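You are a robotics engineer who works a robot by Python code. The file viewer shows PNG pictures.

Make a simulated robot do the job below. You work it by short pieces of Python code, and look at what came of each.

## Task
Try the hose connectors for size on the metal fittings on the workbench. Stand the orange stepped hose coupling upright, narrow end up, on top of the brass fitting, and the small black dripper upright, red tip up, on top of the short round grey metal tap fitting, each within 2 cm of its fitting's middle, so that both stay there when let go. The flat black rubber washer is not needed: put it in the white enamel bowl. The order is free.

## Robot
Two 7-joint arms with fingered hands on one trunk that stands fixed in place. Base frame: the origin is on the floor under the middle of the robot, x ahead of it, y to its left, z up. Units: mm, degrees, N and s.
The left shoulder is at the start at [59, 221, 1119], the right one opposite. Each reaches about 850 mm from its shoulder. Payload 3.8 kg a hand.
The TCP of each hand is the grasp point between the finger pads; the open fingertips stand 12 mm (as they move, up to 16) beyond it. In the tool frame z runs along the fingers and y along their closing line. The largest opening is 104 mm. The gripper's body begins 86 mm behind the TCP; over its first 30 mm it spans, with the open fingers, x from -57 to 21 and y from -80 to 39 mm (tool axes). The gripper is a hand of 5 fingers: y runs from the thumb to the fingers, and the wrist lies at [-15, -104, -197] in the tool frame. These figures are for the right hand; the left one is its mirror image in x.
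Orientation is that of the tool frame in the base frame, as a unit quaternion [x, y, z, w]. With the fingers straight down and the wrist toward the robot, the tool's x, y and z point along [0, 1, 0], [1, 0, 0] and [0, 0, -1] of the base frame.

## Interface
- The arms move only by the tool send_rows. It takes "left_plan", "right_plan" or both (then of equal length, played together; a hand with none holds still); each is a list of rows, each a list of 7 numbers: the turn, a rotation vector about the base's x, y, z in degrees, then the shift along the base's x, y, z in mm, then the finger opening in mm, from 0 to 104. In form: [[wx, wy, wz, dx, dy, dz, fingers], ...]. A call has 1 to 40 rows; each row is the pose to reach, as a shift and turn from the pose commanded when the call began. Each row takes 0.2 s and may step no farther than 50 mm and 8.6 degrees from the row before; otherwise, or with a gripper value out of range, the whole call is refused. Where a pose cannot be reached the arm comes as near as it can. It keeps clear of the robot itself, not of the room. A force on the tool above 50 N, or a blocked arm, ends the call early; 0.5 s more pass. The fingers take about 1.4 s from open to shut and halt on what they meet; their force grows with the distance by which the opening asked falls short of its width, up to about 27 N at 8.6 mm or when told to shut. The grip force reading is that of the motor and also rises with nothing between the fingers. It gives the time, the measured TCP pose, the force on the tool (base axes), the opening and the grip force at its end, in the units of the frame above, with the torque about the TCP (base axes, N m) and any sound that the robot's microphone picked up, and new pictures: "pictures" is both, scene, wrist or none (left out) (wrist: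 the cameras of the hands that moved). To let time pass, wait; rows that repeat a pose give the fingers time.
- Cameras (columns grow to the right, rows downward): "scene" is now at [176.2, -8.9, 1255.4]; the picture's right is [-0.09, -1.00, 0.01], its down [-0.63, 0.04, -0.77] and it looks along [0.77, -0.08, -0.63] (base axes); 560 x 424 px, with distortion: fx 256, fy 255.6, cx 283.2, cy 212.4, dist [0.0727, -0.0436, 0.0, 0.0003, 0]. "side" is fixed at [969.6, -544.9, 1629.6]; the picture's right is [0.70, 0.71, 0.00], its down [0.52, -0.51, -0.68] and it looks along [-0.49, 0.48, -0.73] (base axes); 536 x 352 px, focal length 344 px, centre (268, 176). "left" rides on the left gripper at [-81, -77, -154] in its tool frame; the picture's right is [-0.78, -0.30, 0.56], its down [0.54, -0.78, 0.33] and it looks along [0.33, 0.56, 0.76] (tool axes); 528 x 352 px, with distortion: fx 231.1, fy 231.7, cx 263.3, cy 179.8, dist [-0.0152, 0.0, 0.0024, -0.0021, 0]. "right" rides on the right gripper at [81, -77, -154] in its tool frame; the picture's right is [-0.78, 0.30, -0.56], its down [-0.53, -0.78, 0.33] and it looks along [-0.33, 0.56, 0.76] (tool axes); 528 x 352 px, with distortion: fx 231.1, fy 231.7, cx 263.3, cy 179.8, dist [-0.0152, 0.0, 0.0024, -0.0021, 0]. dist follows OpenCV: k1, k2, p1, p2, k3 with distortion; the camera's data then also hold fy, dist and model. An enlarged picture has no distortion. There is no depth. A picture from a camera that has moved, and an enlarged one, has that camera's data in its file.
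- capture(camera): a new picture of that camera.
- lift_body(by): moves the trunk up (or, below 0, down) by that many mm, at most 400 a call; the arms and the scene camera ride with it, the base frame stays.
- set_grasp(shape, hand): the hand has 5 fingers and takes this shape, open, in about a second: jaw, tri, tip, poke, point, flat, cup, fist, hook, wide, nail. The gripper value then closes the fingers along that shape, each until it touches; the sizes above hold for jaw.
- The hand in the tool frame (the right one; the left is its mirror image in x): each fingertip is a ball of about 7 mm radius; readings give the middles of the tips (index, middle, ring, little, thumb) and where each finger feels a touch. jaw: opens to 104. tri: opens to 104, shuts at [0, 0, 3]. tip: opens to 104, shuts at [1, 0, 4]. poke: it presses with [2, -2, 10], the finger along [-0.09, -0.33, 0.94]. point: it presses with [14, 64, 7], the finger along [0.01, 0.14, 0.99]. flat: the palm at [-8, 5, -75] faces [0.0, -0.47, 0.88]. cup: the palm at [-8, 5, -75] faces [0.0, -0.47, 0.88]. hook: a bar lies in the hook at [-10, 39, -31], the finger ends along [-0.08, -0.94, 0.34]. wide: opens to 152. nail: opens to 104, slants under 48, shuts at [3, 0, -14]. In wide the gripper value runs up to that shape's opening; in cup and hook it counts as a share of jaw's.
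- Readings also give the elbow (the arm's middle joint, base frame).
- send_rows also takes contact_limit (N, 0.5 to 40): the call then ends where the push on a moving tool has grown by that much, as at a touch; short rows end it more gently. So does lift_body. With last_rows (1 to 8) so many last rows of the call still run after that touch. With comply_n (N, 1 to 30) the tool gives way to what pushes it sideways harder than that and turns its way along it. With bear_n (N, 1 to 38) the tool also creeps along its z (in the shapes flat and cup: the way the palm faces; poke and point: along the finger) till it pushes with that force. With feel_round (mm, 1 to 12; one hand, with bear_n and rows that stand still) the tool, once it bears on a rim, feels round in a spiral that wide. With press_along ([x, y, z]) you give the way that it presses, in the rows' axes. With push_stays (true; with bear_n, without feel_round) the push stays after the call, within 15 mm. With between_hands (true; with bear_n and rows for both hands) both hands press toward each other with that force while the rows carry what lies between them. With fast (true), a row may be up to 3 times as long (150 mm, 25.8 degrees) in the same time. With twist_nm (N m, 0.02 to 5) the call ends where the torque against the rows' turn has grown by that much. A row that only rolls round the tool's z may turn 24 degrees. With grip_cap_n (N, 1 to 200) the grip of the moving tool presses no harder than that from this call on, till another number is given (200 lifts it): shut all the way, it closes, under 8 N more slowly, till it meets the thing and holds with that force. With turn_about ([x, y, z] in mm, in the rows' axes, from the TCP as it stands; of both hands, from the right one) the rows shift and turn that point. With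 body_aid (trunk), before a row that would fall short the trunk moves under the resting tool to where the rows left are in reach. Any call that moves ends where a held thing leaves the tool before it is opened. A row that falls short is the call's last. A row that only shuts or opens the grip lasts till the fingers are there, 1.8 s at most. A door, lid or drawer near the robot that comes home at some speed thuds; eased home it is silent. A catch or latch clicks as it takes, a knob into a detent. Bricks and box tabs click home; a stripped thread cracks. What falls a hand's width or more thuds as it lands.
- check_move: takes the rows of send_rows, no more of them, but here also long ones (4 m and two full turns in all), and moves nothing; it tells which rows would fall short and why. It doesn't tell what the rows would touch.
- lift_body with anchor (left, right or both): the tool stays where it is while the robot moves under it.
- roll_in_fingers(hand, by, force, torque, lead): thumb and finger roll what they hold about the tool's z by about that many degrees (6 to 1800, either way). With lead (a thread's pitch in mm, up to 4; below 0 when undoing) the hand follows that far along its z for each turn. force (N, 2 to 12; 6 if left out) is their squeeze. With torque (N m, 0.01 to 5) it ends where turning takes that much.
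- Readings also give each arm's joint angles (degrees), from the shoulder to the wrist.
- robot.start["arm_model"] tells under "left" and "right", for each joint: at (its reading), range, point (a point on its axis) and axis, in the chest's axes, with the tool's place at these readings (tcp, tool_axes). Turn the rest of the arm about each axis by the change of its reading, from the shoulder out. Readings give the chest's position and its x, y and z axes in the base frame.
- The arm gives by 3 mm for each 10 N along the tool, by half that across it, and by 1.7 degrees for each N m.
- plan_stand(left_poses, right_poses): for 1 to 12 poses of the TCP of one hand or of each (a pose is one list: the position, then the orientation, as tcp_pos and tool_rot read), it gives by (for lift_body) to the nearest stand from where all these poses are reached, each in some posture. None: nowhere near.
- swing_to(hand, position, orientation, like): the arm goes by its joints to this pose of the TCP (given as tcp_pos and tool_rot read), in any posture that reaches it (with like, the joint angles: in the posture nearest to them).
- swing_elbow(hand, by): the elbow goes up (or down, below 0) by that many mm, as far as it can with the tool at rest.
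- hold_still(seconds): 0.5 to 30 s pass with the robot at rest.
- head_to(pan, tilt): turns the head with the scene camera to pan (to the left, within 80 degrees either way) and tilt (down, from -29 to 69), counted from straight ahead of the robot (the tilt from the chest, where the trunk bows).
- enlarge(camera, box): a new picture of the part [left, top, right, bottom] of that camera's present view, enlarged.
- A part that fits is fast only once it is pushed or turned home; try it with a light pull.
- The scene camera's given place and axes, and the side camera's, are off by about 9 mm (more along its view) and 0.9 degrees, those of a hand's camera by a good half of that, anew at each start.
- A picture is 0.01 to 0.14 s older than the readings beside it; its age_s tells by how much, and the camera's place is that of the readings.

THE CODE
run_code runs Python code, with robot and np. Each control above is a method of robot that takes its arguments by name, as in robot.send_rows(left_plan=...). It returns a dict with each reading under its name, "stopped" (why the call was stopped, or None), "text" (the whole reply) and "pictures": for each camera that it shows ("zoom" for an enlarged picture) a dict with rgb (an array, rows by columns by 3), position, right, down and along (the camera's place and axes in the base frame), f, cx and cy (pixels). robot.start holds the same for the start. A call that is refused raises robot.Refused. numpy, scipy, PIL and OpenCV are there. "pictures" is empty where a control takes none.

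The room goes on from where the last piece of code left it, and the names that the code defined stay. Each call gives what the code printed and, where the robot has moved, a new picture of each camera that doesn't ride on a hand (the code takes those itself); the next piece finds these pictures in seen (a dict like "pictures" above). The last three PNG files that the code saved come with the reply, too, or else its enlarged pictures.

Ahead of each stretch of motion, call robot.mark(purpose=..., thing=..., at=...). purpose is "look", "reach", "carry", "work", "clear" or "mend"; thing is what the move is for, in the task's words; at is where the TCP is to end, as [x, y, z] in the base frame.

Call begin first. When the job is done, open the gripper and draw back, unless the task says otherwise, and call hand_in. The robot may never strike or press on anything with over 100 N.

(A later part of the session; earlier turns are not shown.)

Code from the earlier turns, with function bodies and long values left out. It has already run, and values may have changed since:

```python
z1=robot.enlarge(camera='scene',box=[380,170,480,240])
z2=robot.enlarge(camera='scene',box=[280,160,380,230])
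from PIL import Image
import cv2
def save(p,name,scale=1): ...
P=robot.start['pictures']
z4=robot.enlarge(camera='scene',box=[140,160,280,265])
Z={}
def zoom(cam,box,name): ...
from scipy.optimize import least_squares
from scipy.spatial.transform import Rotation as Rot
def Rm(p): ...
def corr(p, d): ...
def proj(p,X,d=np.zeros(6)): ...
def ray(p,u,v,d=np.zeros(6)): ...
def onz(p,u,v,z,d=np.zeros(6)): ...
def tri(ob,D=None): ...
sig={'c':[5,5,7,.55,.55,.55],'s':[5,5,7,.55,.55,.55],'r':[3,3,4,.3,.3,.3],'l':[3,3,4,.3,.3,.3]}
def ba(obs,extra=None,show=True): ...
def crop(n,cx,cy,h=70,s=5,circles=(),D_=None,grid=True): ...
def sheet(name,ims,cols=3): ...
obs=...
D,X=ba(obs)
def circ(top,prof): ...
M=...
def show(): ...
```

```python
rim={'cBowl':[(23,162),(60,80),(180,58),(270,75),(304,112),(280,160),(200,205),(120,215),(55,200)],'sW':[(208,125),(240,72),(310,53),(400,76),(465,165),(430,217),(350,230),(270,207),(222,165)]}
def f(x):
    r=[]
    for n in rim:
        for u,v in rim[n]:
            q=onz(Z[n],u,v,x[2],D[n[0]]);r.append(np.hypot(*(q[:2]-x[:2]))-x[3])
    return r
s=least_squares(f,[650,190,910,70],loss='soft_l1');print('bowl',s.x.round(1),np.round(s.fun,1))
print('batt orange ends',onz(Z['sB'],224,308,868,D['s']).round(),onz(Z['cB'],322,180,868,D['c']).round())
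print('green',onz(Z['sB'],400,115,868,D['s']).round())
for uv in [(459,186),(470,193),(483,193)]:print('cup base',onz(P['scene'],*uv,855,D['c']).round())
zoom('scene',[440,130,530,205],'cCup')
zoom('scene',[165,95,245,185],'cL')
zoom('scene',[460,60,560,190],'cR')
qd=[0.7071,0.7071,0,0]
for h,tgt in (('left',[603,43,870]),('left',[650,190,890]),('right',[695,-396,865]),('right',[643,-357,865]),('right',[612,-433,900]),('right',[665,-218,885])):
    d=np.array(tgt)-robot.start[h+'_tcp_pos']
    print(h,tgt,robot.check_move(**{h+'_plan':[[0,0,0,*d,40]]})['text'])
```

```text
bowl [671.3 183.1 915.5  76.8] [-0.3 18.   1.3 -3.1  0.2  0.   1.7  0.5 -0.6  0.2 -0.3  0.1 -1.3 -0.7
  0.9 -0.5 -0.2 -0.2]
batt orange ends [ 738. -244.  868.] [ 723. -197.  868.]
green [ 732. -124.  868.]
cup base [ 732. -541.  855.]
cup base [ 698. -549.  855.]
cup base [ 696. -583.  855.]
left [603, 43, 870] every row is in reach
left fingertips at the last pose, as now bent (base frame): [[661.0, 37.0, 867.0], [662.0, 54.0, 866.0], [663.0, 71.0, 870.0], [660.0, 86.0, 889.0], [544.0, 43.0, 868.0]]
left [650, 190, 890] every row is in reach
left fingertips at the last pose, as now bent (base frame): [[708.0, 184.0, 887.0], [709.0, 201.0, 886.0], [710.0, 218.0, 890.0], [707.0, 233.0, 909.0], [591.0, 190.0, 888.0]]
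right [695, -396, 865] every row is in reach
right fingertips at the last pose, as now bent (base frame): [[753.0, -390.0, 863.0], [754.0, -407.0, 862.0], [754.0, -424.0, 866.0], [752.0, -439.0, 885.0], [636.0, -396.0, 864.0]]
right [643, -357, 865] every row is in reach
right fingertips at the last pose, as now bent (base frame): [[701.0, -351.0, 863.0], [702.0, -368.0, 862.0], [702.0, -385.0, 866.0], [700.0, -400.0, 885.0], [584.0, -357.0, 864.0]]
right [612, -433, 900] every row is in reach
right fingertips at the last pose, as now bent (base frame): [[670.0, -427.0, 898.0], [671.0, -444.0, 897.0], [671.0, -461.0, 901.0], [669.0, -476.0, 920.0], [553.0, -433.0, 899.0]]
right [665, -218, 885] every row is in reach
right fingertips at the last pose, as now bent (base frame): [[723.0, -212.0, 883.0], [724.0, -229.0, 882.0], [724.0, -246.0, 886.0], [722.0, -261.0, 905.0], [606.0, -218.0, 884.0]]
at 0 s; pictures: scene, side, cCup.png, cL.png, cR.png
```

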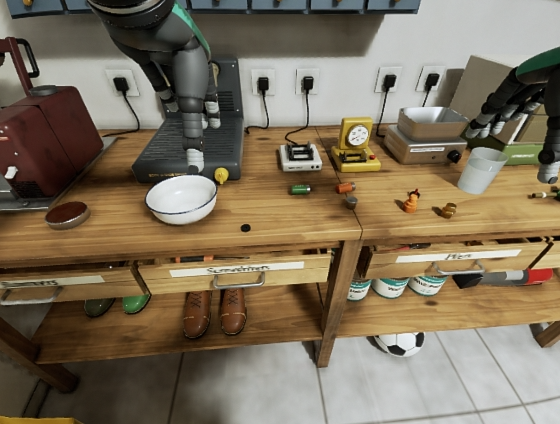

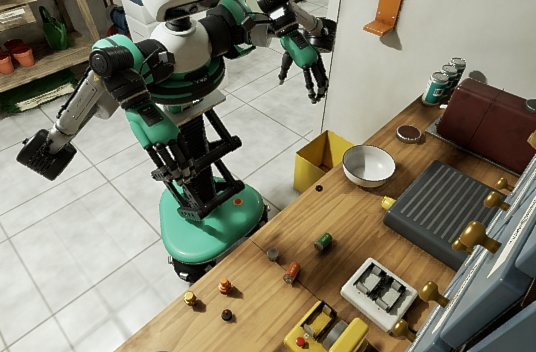

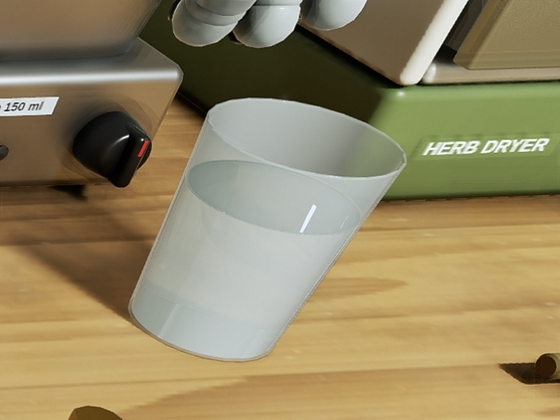

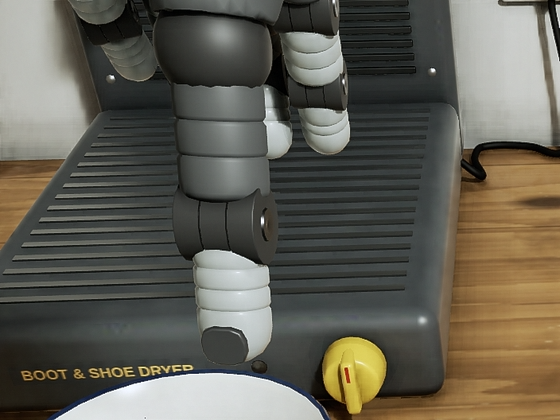

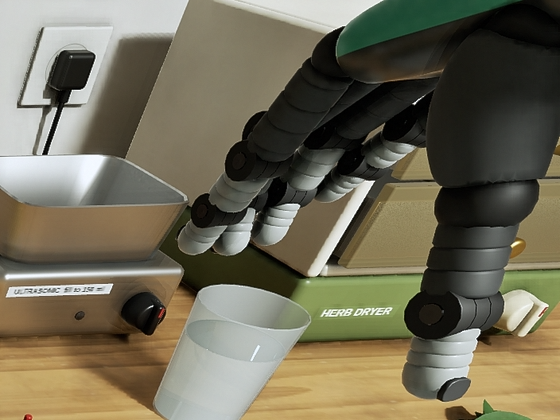

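```python
from scipy.interpolate import CubicSpline, PchipInterpolator
S=dict(robot.start)
def upd(r):
    global S
    S.update({k:v for k,v in r.items() if k!='pictures'});return r
def brief(r,h):
    print('t',r['t'],'stopped',r['stopped'])
    for k in ('tcp_pos','tool_rot','force','moment','gripper_width','grasp_force','fingertips','joint angles','elbow'):print(' ',k,r.get(h+'_'+k))
    for k in r:
        if 'touch' in k or 'sound' in k or 'feel' in k:print(' ',k,r[k])
RD=Rot.from_quat([0.70710678,0.70710678,0,0])
def yawR(a): return Rot.from_euler('z',a,degrees=True)*RD
def path(h,pts,g0,g1,R1=None,step=38,nmin=3,gspan=(0,1)):
    p0=np.array(S[h+'_tcp_pos']);R0=Rot.from_quat(S[h+'_tool_rot'])
    pts=np.vstack([p0]+[np.array(p,float) for p in pts])
    t=np.r_[0,np.cumsum(np.linalg.norm(np.diff(pts,axis=0),axis=1))]
    c=PchipInterpolator(t,pts);tt=np.linspace(0,t[-1],400);pp=c(tt)
    L=np.r_[0,np.cumsum(np.linalg.norm(np.diff(pp,axis=0),axis=1))]
    w=(R1*R0.inv()).as_rotvec(degrees=True) if R1 is not None else np.zeros(3)
    n=int(max(nmin,np.ceil(1.35*L[-1]/step),np.ceil(1.35*np.linalg.norm(w)/7.5)))
    rows=[]
    for i in range(1,n+1):
        u=i/n;s=0.35*u+0.65*(3*u*u-2*u**3)
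        p=c(np.interp(s*L[-1],L,tt))
        gs=np.clip((u-gspan[0])/(gspan[1]-gspan[0]),0,1)
        rows.append([*(w*s),*(p-p0),g0+(g1-g0)*gs])
    return [[round(float(x),2) for x in r] for r in rows]
def go(h,rows,**kw):
    kw.setdefault('pictures','none')
    r=upd(robot.send_rows(**{h+'_plan':rows},**kw));brief(r,h);return r
robot.mark(purpose='reach',thing='flat black rubber washer',at=[603,43.5,852])
r=upd(robot.set_grasp(shape='nail',hand='left'));print(r['text'])
r=go('left',path('left',[[585,46,985],[603,43.5,900]],104,33,RD,gspan=(0,.8)),pictures='wrist')
print(r['text'])
save(r['pictures']['left'],'l.png',2)
```

```text
t: 0.9
left_tcp_pos: [473.8, 65.2, 1130.0]
left_tool_rot: [0.707, 0.707, 0.0, 0.0]
left_force: [0.3, -0.1, 0.1]
left_moment: [0.02, 0.02, -0.02]
left_gripper_width: 103.5
left_grasp_force: 0.1
left_shape: nail
left_fingertips: [[-0.6, 58.3, 3.1], [8.7, -3.0, -42.7], [25.3, -8.3, -49.4], [36.6, -9.3, -55.4], [0.1, -58.8, 2.7]]
left_joint angles: [99.1, 29.2, -52.3, 111.4, 63.2, -115.2, 65.1]
left_elbow: [329.1, 344.5, 1136.1]
right_tcp_pos: [449.9, -307.0, 1112.9]
right_tool_rot: [0.708, 0.706, 0.001, 0.0]
right_force: [-0.3, 0.4, -0.5]
right_moment: [0.03, 0.02, 0.0]
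right_gripper_width: 103.5
right_grasp_force: 0.1
right_shape: jaw
right_fingertips: [[5.4, 57.8, 2.7], [-11.5, 58.9, 3.3], [-28.1, 58.8, 0.2], [-44.0, 57.2, -19.2], [-0.4, -58.8, 2.2]]
right_joint angles: [67.3, 65.2, -14.7, 120.8, 73.2, -107.7, 35.8]
right_elbow: [183.2, -482.1, 1074.7]
trunk travel left (down, up): [-200.0, 256.0]
chest position: [19.2, 0.1, 1125.6]
chest axes: [[0.9851, 0.0, -0.1721], [0.0, 1.0, 0.0001], [0.1721, -0.0001, 0.9851]]
head pan, tilt: [-5.0, 29.4]
t 3.6 stopped None
  tcp_pos [604.2, 41.8, 899.2]
  tool_rot [0.707, 0.707, 0.0, 0.0]
  force [-0.5, -0.1, -0.8]
  moment [0.0, -0.02, -0.01]
  gripper_width 32.0
  grasp_force 0.0
  fingertips [[-1.9, 23.2, -14.3], [8.7, -4.3, -46.9], [24.6, -7.1, -55.5], [36.1, -8.3, -61.1], [-1.7, -24.0, -14.6]]
  joint angles [87.7, 28.5, -78.9, 93.0, 46.5, -78.9, 64.5]
  elbow [325.2, 334.9, 1069.8]
t: 3.6
left_tcp_pos: [604.2, 41.8, 899.2]
left_tool_rot: [0.707, 0.707, 0.0, 0.0]
left_force: [-0.5, -0.1, -0.8]
left_moment: [0.0, -0.02, -0.01]
left_gripper_width: 32.0
left_grasp_force: 0.0
left_shape: nail
left_fingertips: [[-1.9, 23.2, -14.3], [8.7, -4.3, -46.9], [24.6, -7.1, -55.5], [36.1, -8.3, -61.1], [-1.7, -24.0, -14.6]]
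left_joint angles: [87.7, 28.5, -78.9, 93.0, 46.5, -78.9, 64.5]
left_elbow: [325.2, 334.9, 1069.8]
right_tcp_pos: [449.7, -307.1, 1113.0]
right_tool_rot: [0.708, 0.706, 0.001, 0.0]
right_force: [-0.3, -0.1, -0.2]
right_moment: [-0.01, 0.05, 0.01]
right_gripper_width: 103.5
right_grasp_force: 0.0
right_shape: jaw
right_fingertips: [[5.4, 57.8, 2.7], [-11.5, 58.9, 3.3], [-28.1, 58.8, 0.2], [-44.0, 57.2, -19.2], [-0.4, -58.8, 2.2]]
right_joint angles: [67.1, 65.3, -14.7, 120.9, 73.2, -107.6, 35.8]
right_elbow: [180.5, -484.0, 1073.6]
left joints allow a turn about the tool's z of: [120.0, -100.0]
trunk travel left (down, up): [-200.0, 256.0]
chest position: [19.1, -0.6, 1128.1]
chest axes: [[0.9852, 0.0, -0.1713], [0.0, 1.0, 0.0001], [0.1713, -0.0001, 0.9852]]
head pan, tilt: [-5.0, 29.4]
at 4 s; pictures: scene, side, l.png
```

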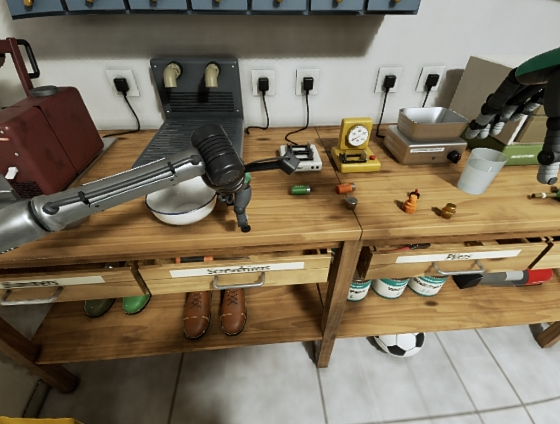

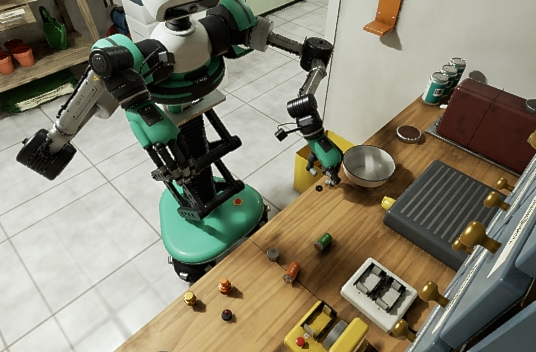

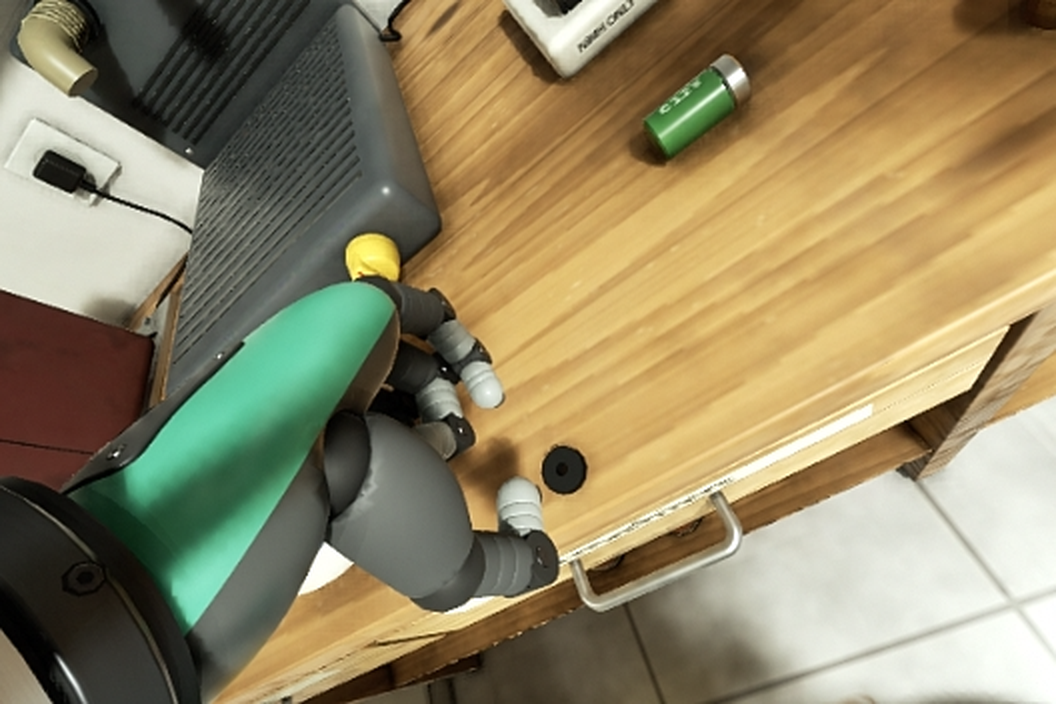

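```python
def tipsW(h,S_=None):
    S_=S_ or S
    return np.array(S_[h+'_tcp_pos'])+Rot.from_quat(S_[h+'_tool_rot']).apply(np.array(S_[h+'_fingertips']))
p=zoom('left',[205,165,337,275],'l2')
def over(n,name,circles=(),balls=(),D_=None,s=2):
    p=Z[n];d=(D_ or D)[n[0]];o=cv2.resize(p['rgb'].astype(np.uint8),None,fx=s,fy=s,interpolation=cv2.INTER_CUBIC)
    for c,r in circles:
        t=np.linspace(0,2*np.pi,60);pts=np.array(c)+np.stack([r*np.cos(t),r*np.sin(t),0*t],1)
        cv2.polylines(o,[((proj(p,pts,d)*s+(s-1)/2)*16).astype(np.int32)],False,(0,255,255),1,cv2.LINE_AA,4)
    for b in balls:
        c,_=corr(p,d);w=(b-c)/np.linalg.norm(b-c);a=np.cross(w,[1,0,0]);a/=np.linalg.norm(a);e=np.cross(w,a)
        t=np.linspace(0,2*np.pi,60)[:,None];pts=b+7*(np.cos(t)*a+np.sin(t)*e)
        cv2.polylines(o,[((proj(p,pts,d)*s+(s-1)/2)*16).astype(np.int32)],False,(255,0,0),1,cv2.LINE_AA,4)
    Image.fromarray(o).save(name)
T=tipsW('left');print(T)
over('l2','l2.png',circ(X['wash'],M['wash']),T[[0,4]])
zoom('side',[295,150,370,205],'s2');over('s2','s2.png',circ(X['wash'],M['wash']),T[[0,4]])
zoom('scene',[205,185,290,245],'c2');over('c2','c2.png',circ(X['wash'],M['wash']),T[[0,4]])
```

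```text
[[627.4  39.9 913.5]
 [599.9  50.5 946.1]
 [597.1  66.4 954.7]
 [595.9  77.9 960.3]
 [580.2  40.1 913.8]]
at 4 s; pictures: l2.png, s2.png, c2.png
```

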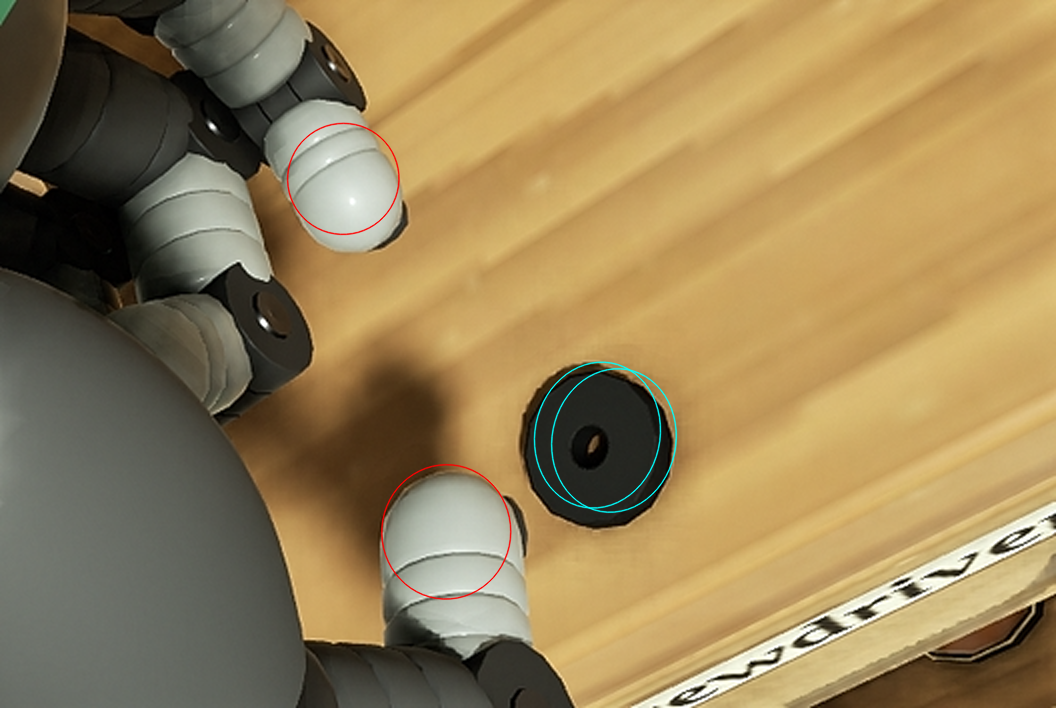

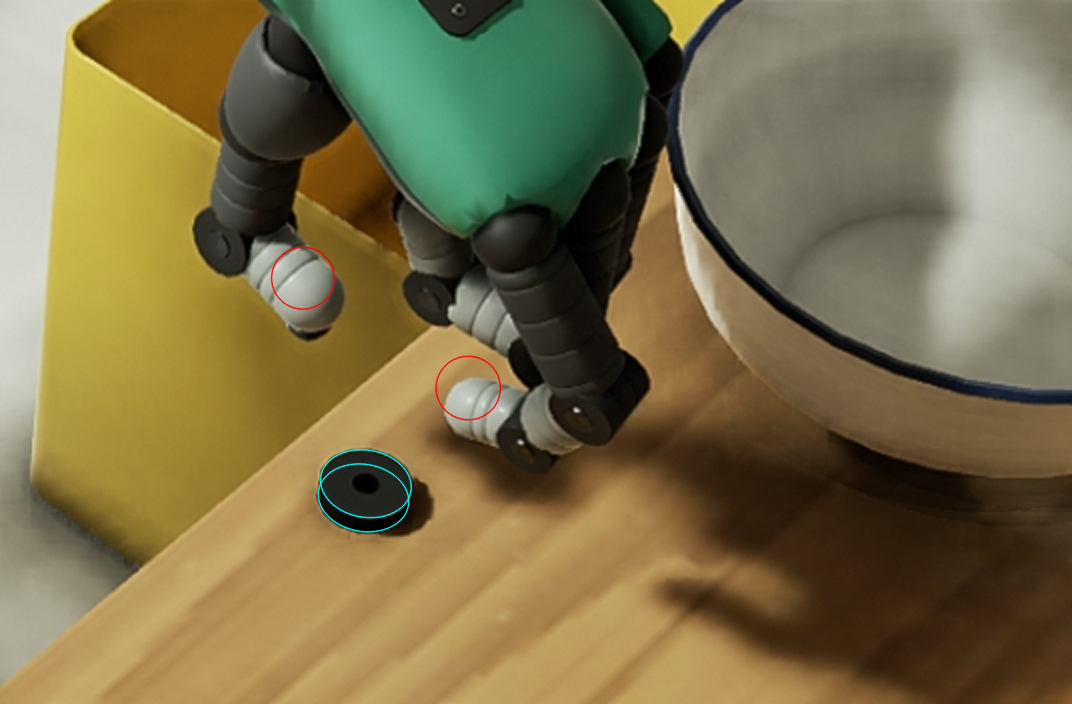

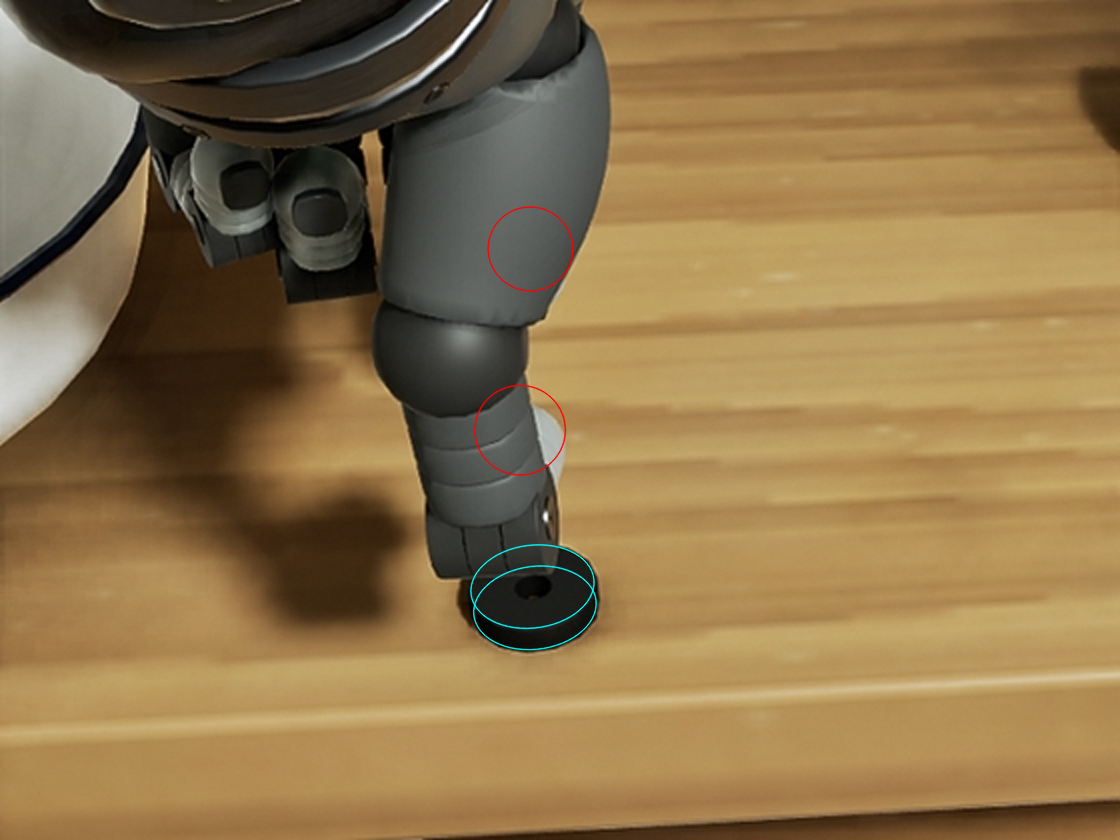

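```python
obs['wash']+= [('l2',294.3,223.3)]
D,X=ba(obs)
over('l2','l2.png',circ(X['wash'],M['wash']),T[[0,4]])
over('s2','s2.png',circ(X['wash'],M['wash']),T[[0,4]])
```

```text
cost 12.642810788421135
c [-5.34  0.96 -4.2  -0.43 -0.3   0.32]
s [ 0.17 -1.26  3.4   0.19  0.3   0.23]
r [-0.44 -1.56 -2.17  0.19 -0.23  0.25]
l [ 3.7  -2.38 -0.06 -0.18  0.27 -0.31]
coup [ 641.2 -354.9  898.6] [2.9 2.4 3.9] [(-0.4, -0.4), (-0.1, 0.0), (-0.0, 0.4)]
brass [ 610.  -430.3  890.3] [2.9 2.7 4.1] [(0.5, -0.0), (0.4, 0.1), (-0.2, 0.1)]
drip [ 692.  -393.8  880.2] [3.1 2.6 4.2] [(0.0, 0.2), (-0.5, 0.1), (-0.1, -0.7)]
grey [ 662.5 -216.9  878.8] [2.8 2.2 3.9] [(-0.2, 0.5), (0.1, -0.4), (0.4, 0.4), (-0.3, -0.4)]
wash [600.3  42.5 863.6] [2.6 3.  3.9] [(-0.0, -0.2), (0.1, 0.2), (0.3, 0.6), (-0.0, -0.2), (0.1, -0.3)]
at 4 s; pictures: l2.png, s2.png
```

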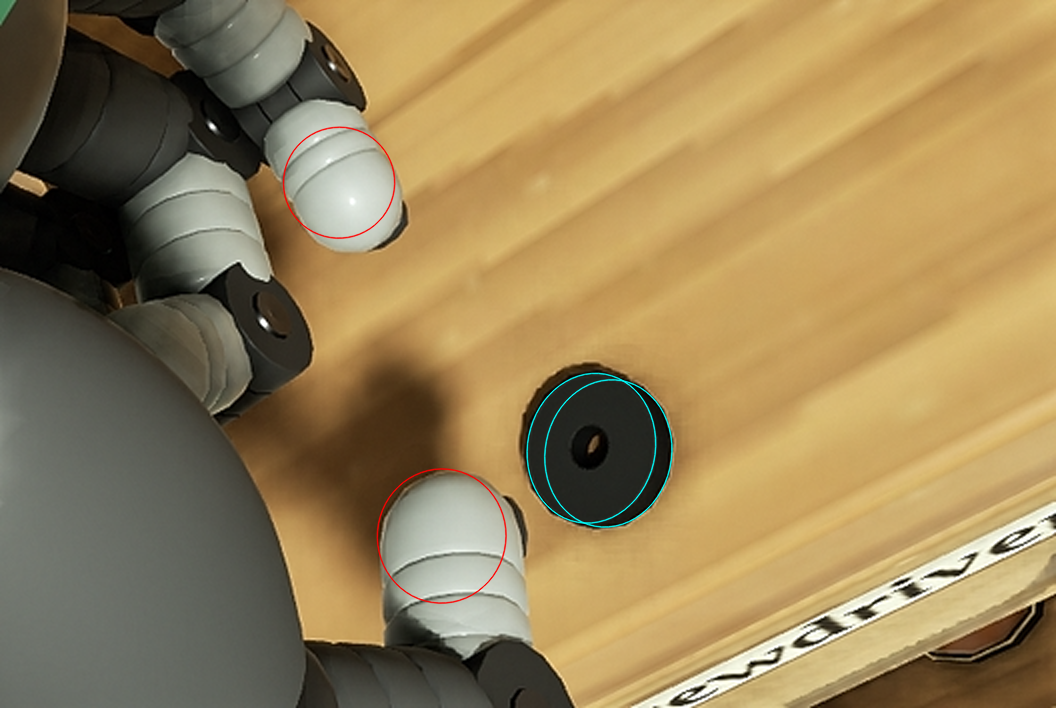

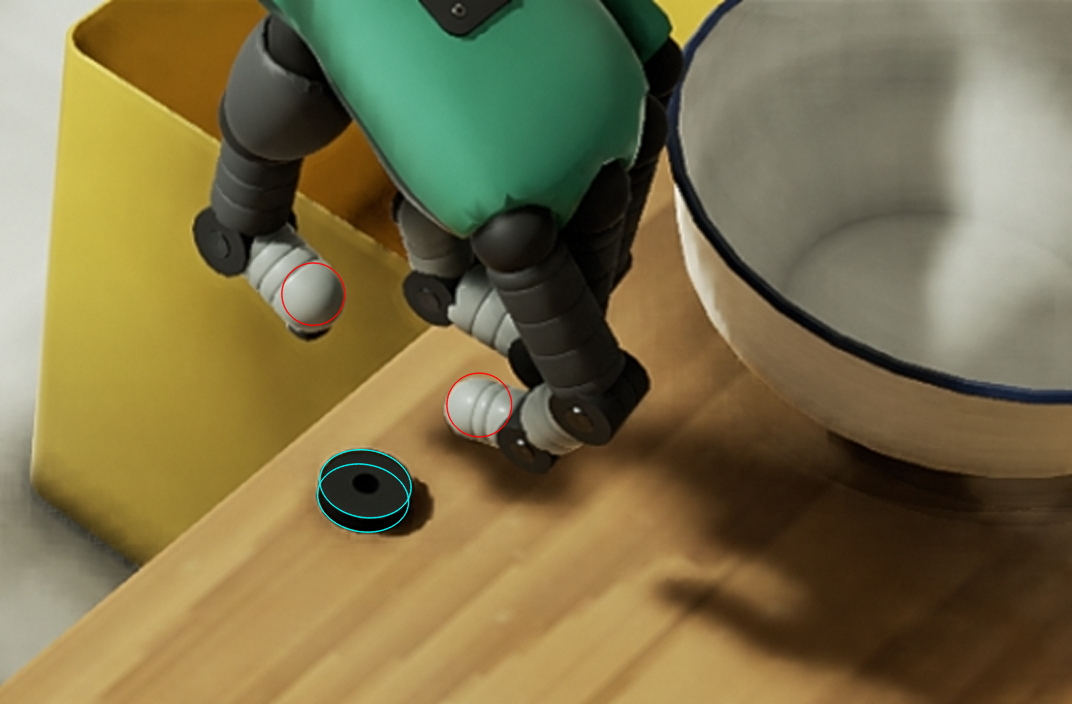

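```python
known=[('l2',T[0].copy(),349.5/2,196/2,3.5),('l2',T[4].copy(),446/2,533/2,3.5),('s2',T[4].copy(),312/2,297/2,2),('s2',T[0].copy(),476/2,405/2,2)]
Hh={'coup':42,'brass':33.3,'drip':23,'grey':21,'wash':4.8}
def extra(D,X):
    r=[]
    for n,Xk,u,v,sg in known:r+=list((proj(Z[n],Xk,D[n[0]])-[u,v])/sg)
    zs=np.array([X[k][2]-Hh[k] for k in Hh if k in X]);r+=list((zs-zs.mean())/0.8)
    return r
D,X=ba(obs,extra)
print(np.round(extra(D,X),1))
```

```text
cost 16.693096421656534
c [-5.32  0.17 -5.76 -0.38 -0.27  0.24]
s [ 0.31 -2.25  3.56  0.19  0.31  0.43]
r [ 0.35 -1.86 -3.38  0.21 -0.17  0.24]
l [ 3.18 -3.66 -2.39 -0.24  0.2  -0.29]
coup [ 640.8 -354.9  901.3] [1.6 1.6 1.5] [(-0.3, -0.6), (-0.2, -0.2), (0.1, 0.3)]
brass [ 609.5 -430.1  893.1] [1.8 1.9 1.7] [(0.3, -0.1), (0.3, 0.1), (-0.2, 0.1)]
drip [ 691.5 -393.8  882.9] [1.8 1.8 1.6] [(0.2, 0.4), (-0.2, 0.1), (-0.1, -0.6)]
grey [ 662.3 -217.2  880.9] [1.2 1.1 1.5] [(-0.1, 0.5), (0.1, -0.3), (0.3, 0.4), (-0.3, -0.3)]
wash [600.6  42.4 864.8] [0.6 0.9 1.4] [(-0.1, -0.2), (0.2, 0.3), (0.4, 0.7), (-0.0, -0.2), (0.2, -0.4)]
[-0.5 -1.   0.3  0.7 -0.3 -0.3  0.2  0.3 -0.6  0.1  0.2  0.1  0.2]
at 4 s; pictures: none, as the robot has not moved
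```

```python
r=go('left',path('left',[[601,44.5,861]],33,33,RD,step=16))
r=go('left',[[0,0,0,0,0,0,33]]*4,bear_n=3)
print(r['text'][:600])
T=tipsW('left');print(T[[0,4]])
zoom('left',[205,165,337,275],'l3');over('l3','l3.png',circ(X['wash'],M['wash']),T[[0,4]])
zoom('side',[295,160,355,205],'s3');over('s3','s3.png',circ(X['wash'],M['wash']),T[[0,4]])
```

```text
t 4.9 stopped None
  tcp_pos [600.8, 44.5, 860.0]
  tool_rot [0.707, 0.707, -0.001, 0.0]
  force [0.3, -0.1, 0.6]
  moment [-0.01, -0.02, -0.02]
  gripper_width 32.0
  grasp_force 0.1
  fingertips [[-1.9, 23.2, -14.3], [8.7, -4.3, -46.9], [24.6, -7.1, -55.5], [36.1, -8.3, -61.1], [-1.7, -24.0, -14.6]]
  joint angles [84.0, 29.0, -80.4, 92.8, 42.9, -75.9, 66.0]
  elbow [317.0, 336.9, 1050.3]
t 6.2 stopped None
  tcp_pos [601.2, 44.9, 855.9]
  tool_rot [0.707, 0.707, 0.0, 0.0]
  force [0.0, 0.9, -1.1]
  moment [-0.01, 0.0, -0.01]
  gripper_width 32.0
  grasp_force 0.1
  fingertips [[-1.9, 23.2, -14.3], [8.7, -4.3, -46.9], [24.6, -7.1, -55.5], [36.1, -8.3, -61.1], [-1.7, -24.0, -14.6]]
  joint angles [83.6, 28.9, -80.6, 92.7, 42.5, -75.5, 66.1]
  elbow [316.1, 339.6, 1050.1]
t: 6.2
left_tcp_pos: [601.2, 44.9, 855.9]
left_tool_rot: [0.707, 0.707, 0.0, 0.0]
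left_force: [0.0, 0.9, -1.1]
left_mean force: [-0.11, 0.01, -0.25]
left_moment: [-0.01, 0.0, -0.01]
left_gripper_width: 32.0
left_grasp_force: 0.1
left_shape: nail
left_fingertips: [[-1.9, 23.2, -14.3], [8.7, -4.3, -46.9], [24.6, -7.1, -55.5], [36.1, -8.3, -61.1], [-1.7, -24.0, -14.6]]
left_joint angles: [83.6, 28.9, -80.6, 92.7, 42.5, -75.5, 66.1]
left_elbow: [316.1, 339.6, 1050.1]
right_tcp_pos: [449.8, -307.0, 1112.9]
right_tool_rot: [0.708, 0.706, 0.0, 0.0]
right_force: [-0.3, -0.4, 0.0]
right_mean force: [-0
[[624.4  43.  870.2]
 [577.2  43.2 870.5]]
at 6 s; pictures: scene, side, l3.png, s3.png
```

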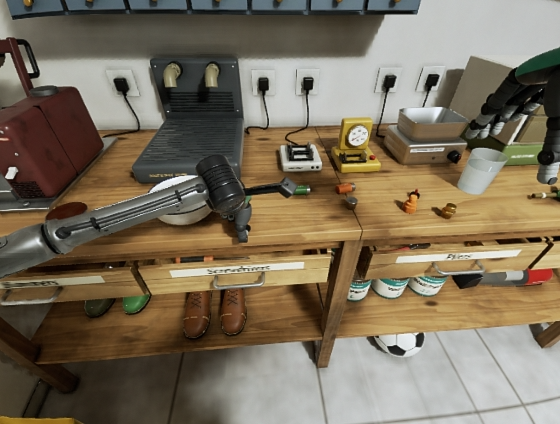

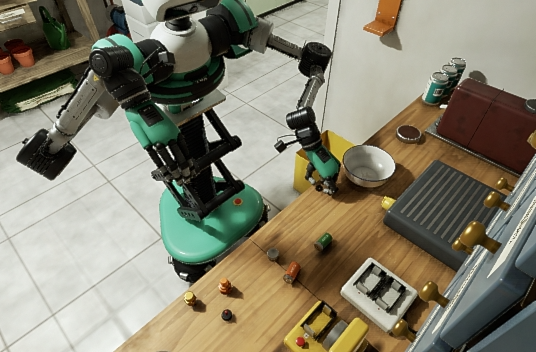

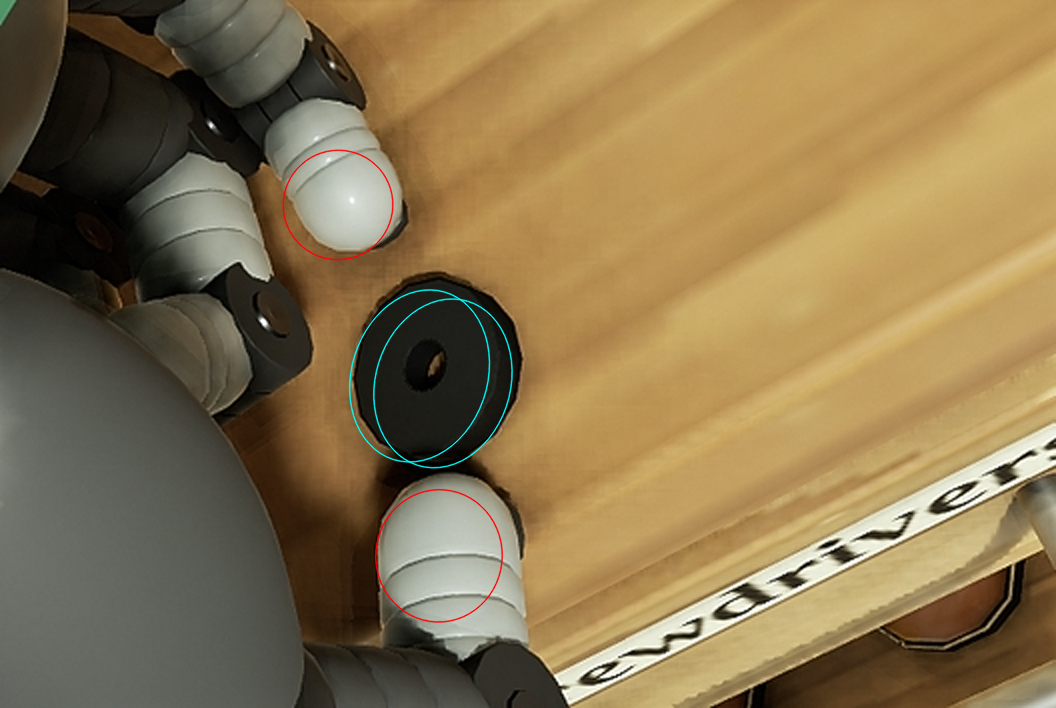

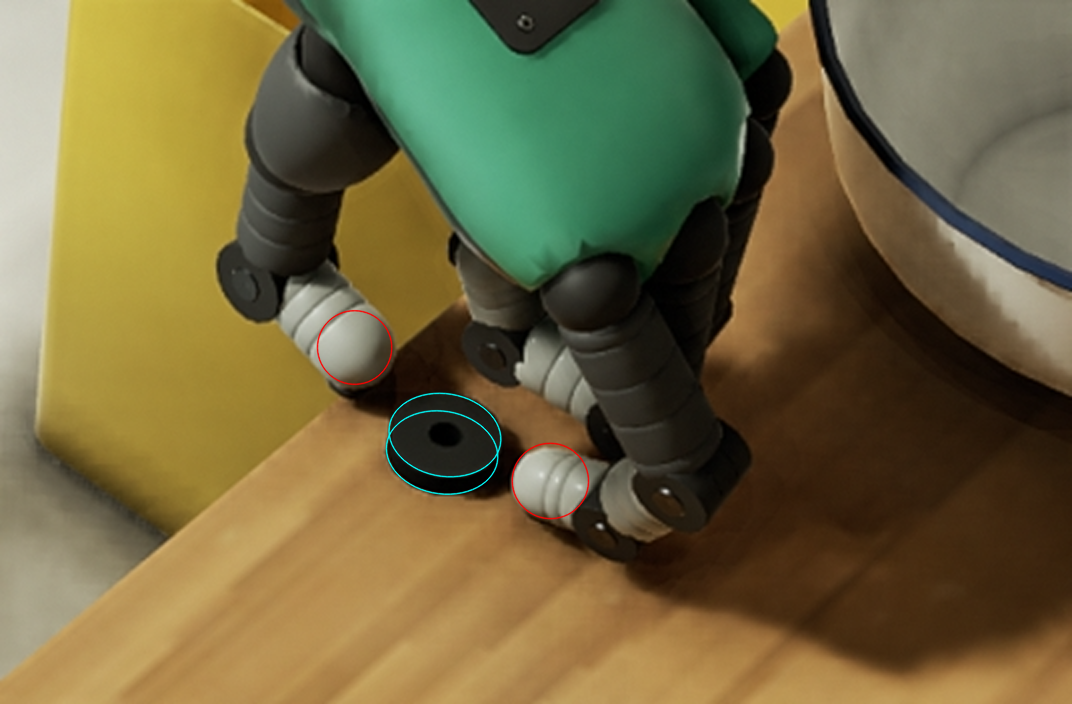

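```python
r=go('left',[[0,0,0,0,0,0,33]]*6,bear_n=3)
print(r['left_mean force']);print(r['text'][-700:])
```

```text
t 7.5 stopped None
  tcp_pos [600.4, 43.6, 852.0]
  tool_rot [0.707, 0.708, 0.0, 0.002]
  force [1.2, -0.3, 3.7]
  moment [-0.03, -0.06, -0.01]
  gripper_width 32.9
  grasp_force 0.1
  fingertips [[-1.9, 23.2, -14.3], [8.7, -4.3, -46.9], [24.6, -7.1, -55.5], [36.1, -8.3, -61.1], [-2.0, -24.8, -15.1]]
  joint angles [83.2, 28.9, -80.7, 92.6, 42.0, -75.1, 66.3]
  elbow [318.7, 335.5, 1051.8]
  left_touch [[-5.6, 20.2, -6.7], None, None, None, [-1.9, -25.6, -6.8]]
[0.48, -0.15, 1.52]
2.9]
right_tool_rot: [0.708, 0.706, 0.001, 0.0]
right_force: [-0.3, 0.2, -0.1]
right_mean force: [0.08, 0.25, 0.16]
right_moment: [-0.04, -0.01, 0.01]
right_gripper_width: 103.5
right_grasp_force: 0.1
right_shape: jaw
right_fingertips: [[5.4, 57.8, 2.7], [-11.5, 58.9, 3.3], [-28.1, 58.8, 0.2], [-44.0, 57.2, -19.2], [-0.4, -58.8, 2.2]]
right_joint angles: [67.0, 65.3, -14.7, 120.9, 73.2, -107.6, 35.8]
right_elbow: [180.5, -484.0, 1073.6]
left joints allow a turn about the tool's z of: [120.0, -100.0]
trunk travel left (down, up): [-200.0, 256.0]
chest position: [18.9, -0.6, 1128.1]
chest axes: [[0.9853, 0.0, -0.1711], [0.0, 1.0, 0.0001], [0.1711, -0.0001, 0.9853]]
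head pan, tilt: [-5.0, 29.4]
at 8 s; pictures: scene, side
```

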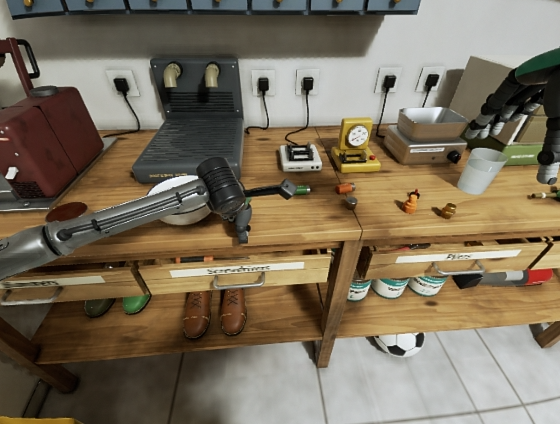

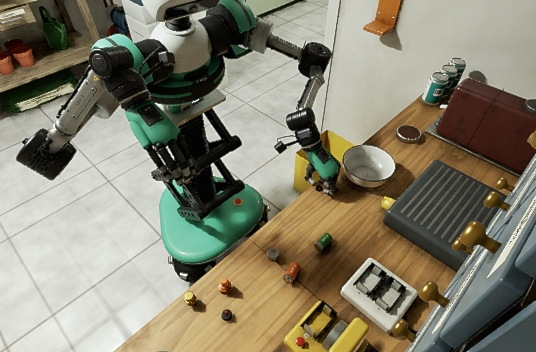

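```python
r=go('left',[[0,0,0,0,0,0,0]]*2,bear_n=3,grip_cap_n=5)
T=tipsW('left')
zoom('left',[205,165,337,275],'l4');save(Z['l4'],'l4.png',2)
zoom('side',[295,160,355,205],'s4');save(Z['s4'],'s4.png',2)
```

```text
t 8.5 stopped None
  tcp_pos [600.8, 43.4, 852.3]
  tool_rot [0.707, 0.708, -0.001, 0.002]
  force [1.5, -0.5, 4.5]
  moment [-0.05, -0.01, -0.03]
  gripper_width 16.9
  grasp_force 3.3
  fingertips [[-2.9, 14.2, -14.7], [8.7, -4.3, -46.9], [24.6, -7.1, -55.5], [36.1, -8.3, -61.1], [-2.3, -17.9, -15.0]]
  joint angles [83.3, 28.8, -80.6, 92.5, 42.1, -75.1, 66.2]
  elbow [320.0, 339.5, 1049.6]
  left_touch [[-3.9, 8.2, -7.8], None, None, None, [-3.4, -13.1, -11.9]]
at 8 s; pictures: scene, side, l4.png, s4.png
```

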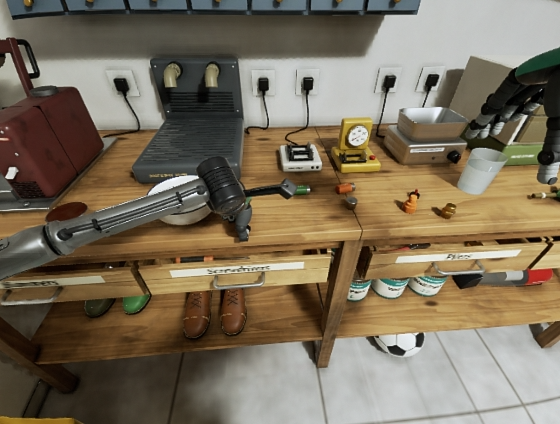

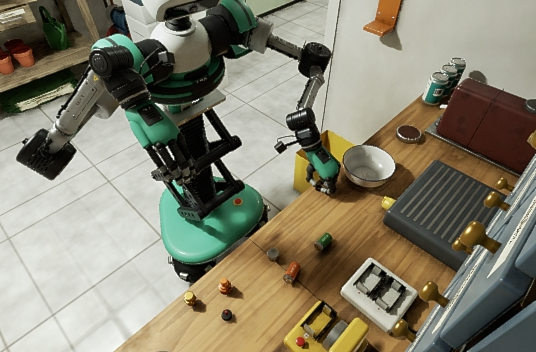

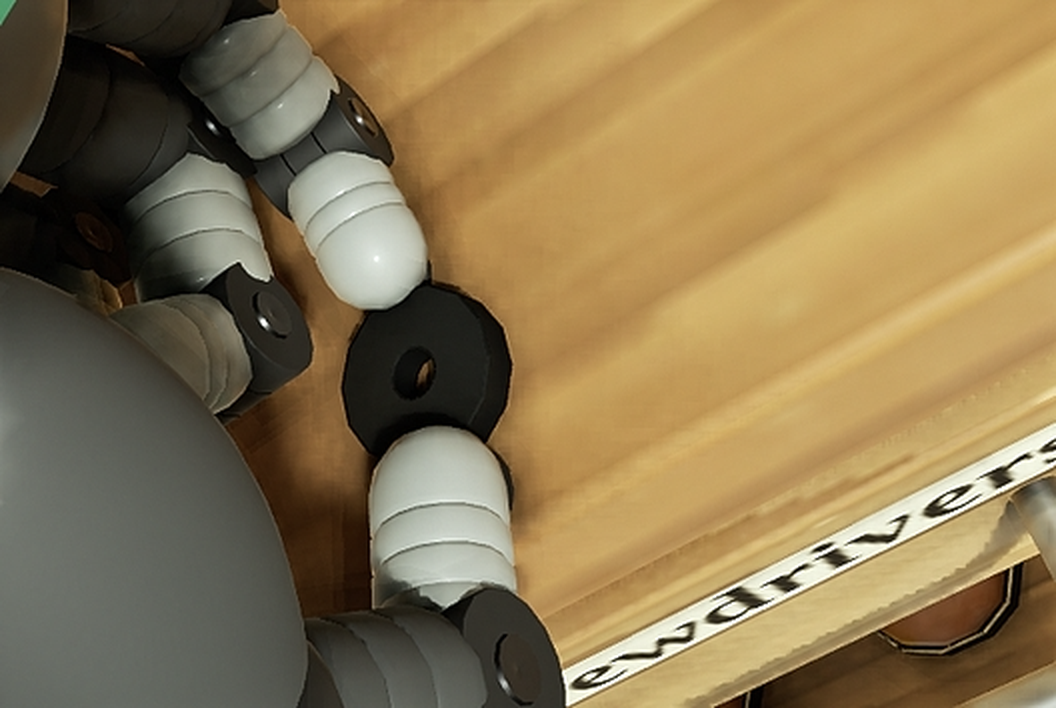

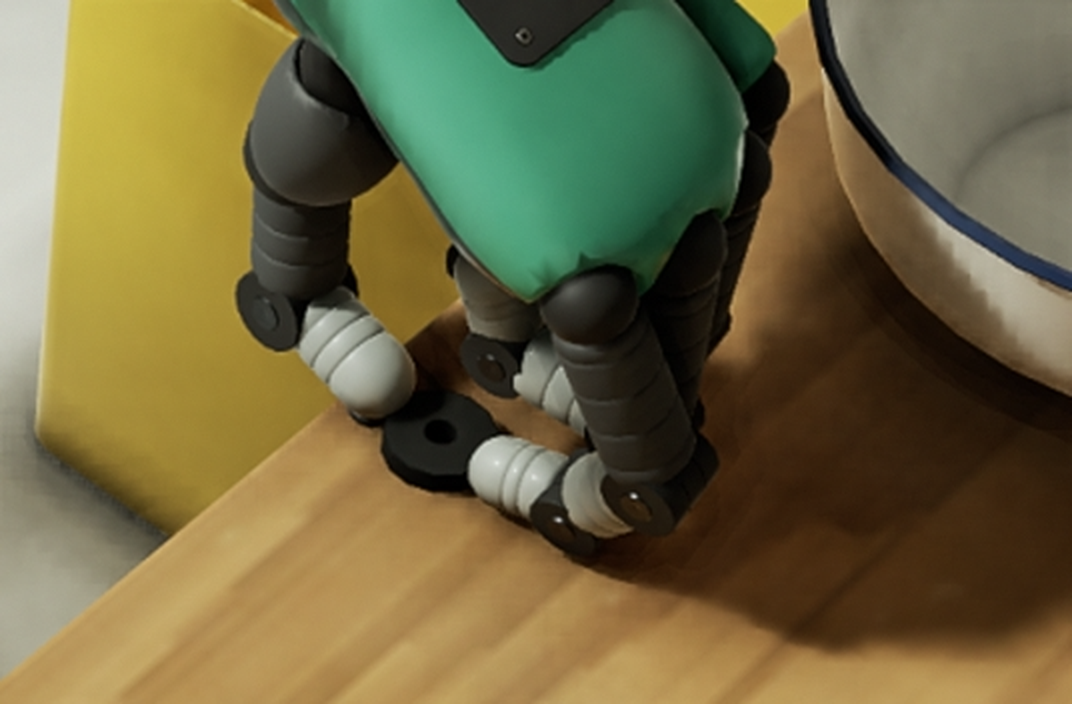

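```python
robot.mark(purpose='carry',thing='flat black rubber washer',at=[668,183,866])
r=go('left',[[0,0,0,0,0,z,0] for z in (4,12,20,28)])
zoom('left',[205,165,337,275],'l4');save(Z['l4'],'l4.png',2)
zoom('side',[295,150,355,205],'s4');save(Z['s4'],'s4.png',2)
def f(x):
    r=[]
    for n in rim:
        for u,v in rim[n]:
            q=onz(Z[n],u,v,x[2],D[n[0]]);r.append(np.hypot(*(q[:2]-x[:2]))-x[3])
    return r
s=least_squares(f,[650,190,910,70],loss='cauchy');print('bowl',s.x.round(1));B=s.x
over('sW','sW.png',[([B[0],B[1],B[2]],B[3]),([B[0],B[1],864],33)])
```

```text
t 9.8 stopped None
  tcp_pos [600.6, 43.2, 879.8]
  tool_rot [0.707, 0.707, 0.0, 0.001]
  force [-0.7, 0.3, 0.3]
  moment [0.02, 0.03, -0.03]
  gripper_width 14.3
  grasp_force 4.7
  fingertips [[-3.3, 13.6, -12.7], [8.4, -3.3, -56.7], [24.8, -6.0, -63.1], [36.7, -6.3, -68.8], [-2.8, -16.6, -15.5]]
  joint angles [85.1, 29.1, -78.7, 93.8, 44.2, -78.0, 65.1]
  elbow [320.1, 339.3, 1057.2]
  left_touch [[0.2, 8.9, -8.0], None, None, None, [-3.1, -11.2, -9.9]]
bowl [681.2 149.4 951.3  72.7]
at 10 s; pictures: scene, side, l4.png, s4.png, sW.png
```

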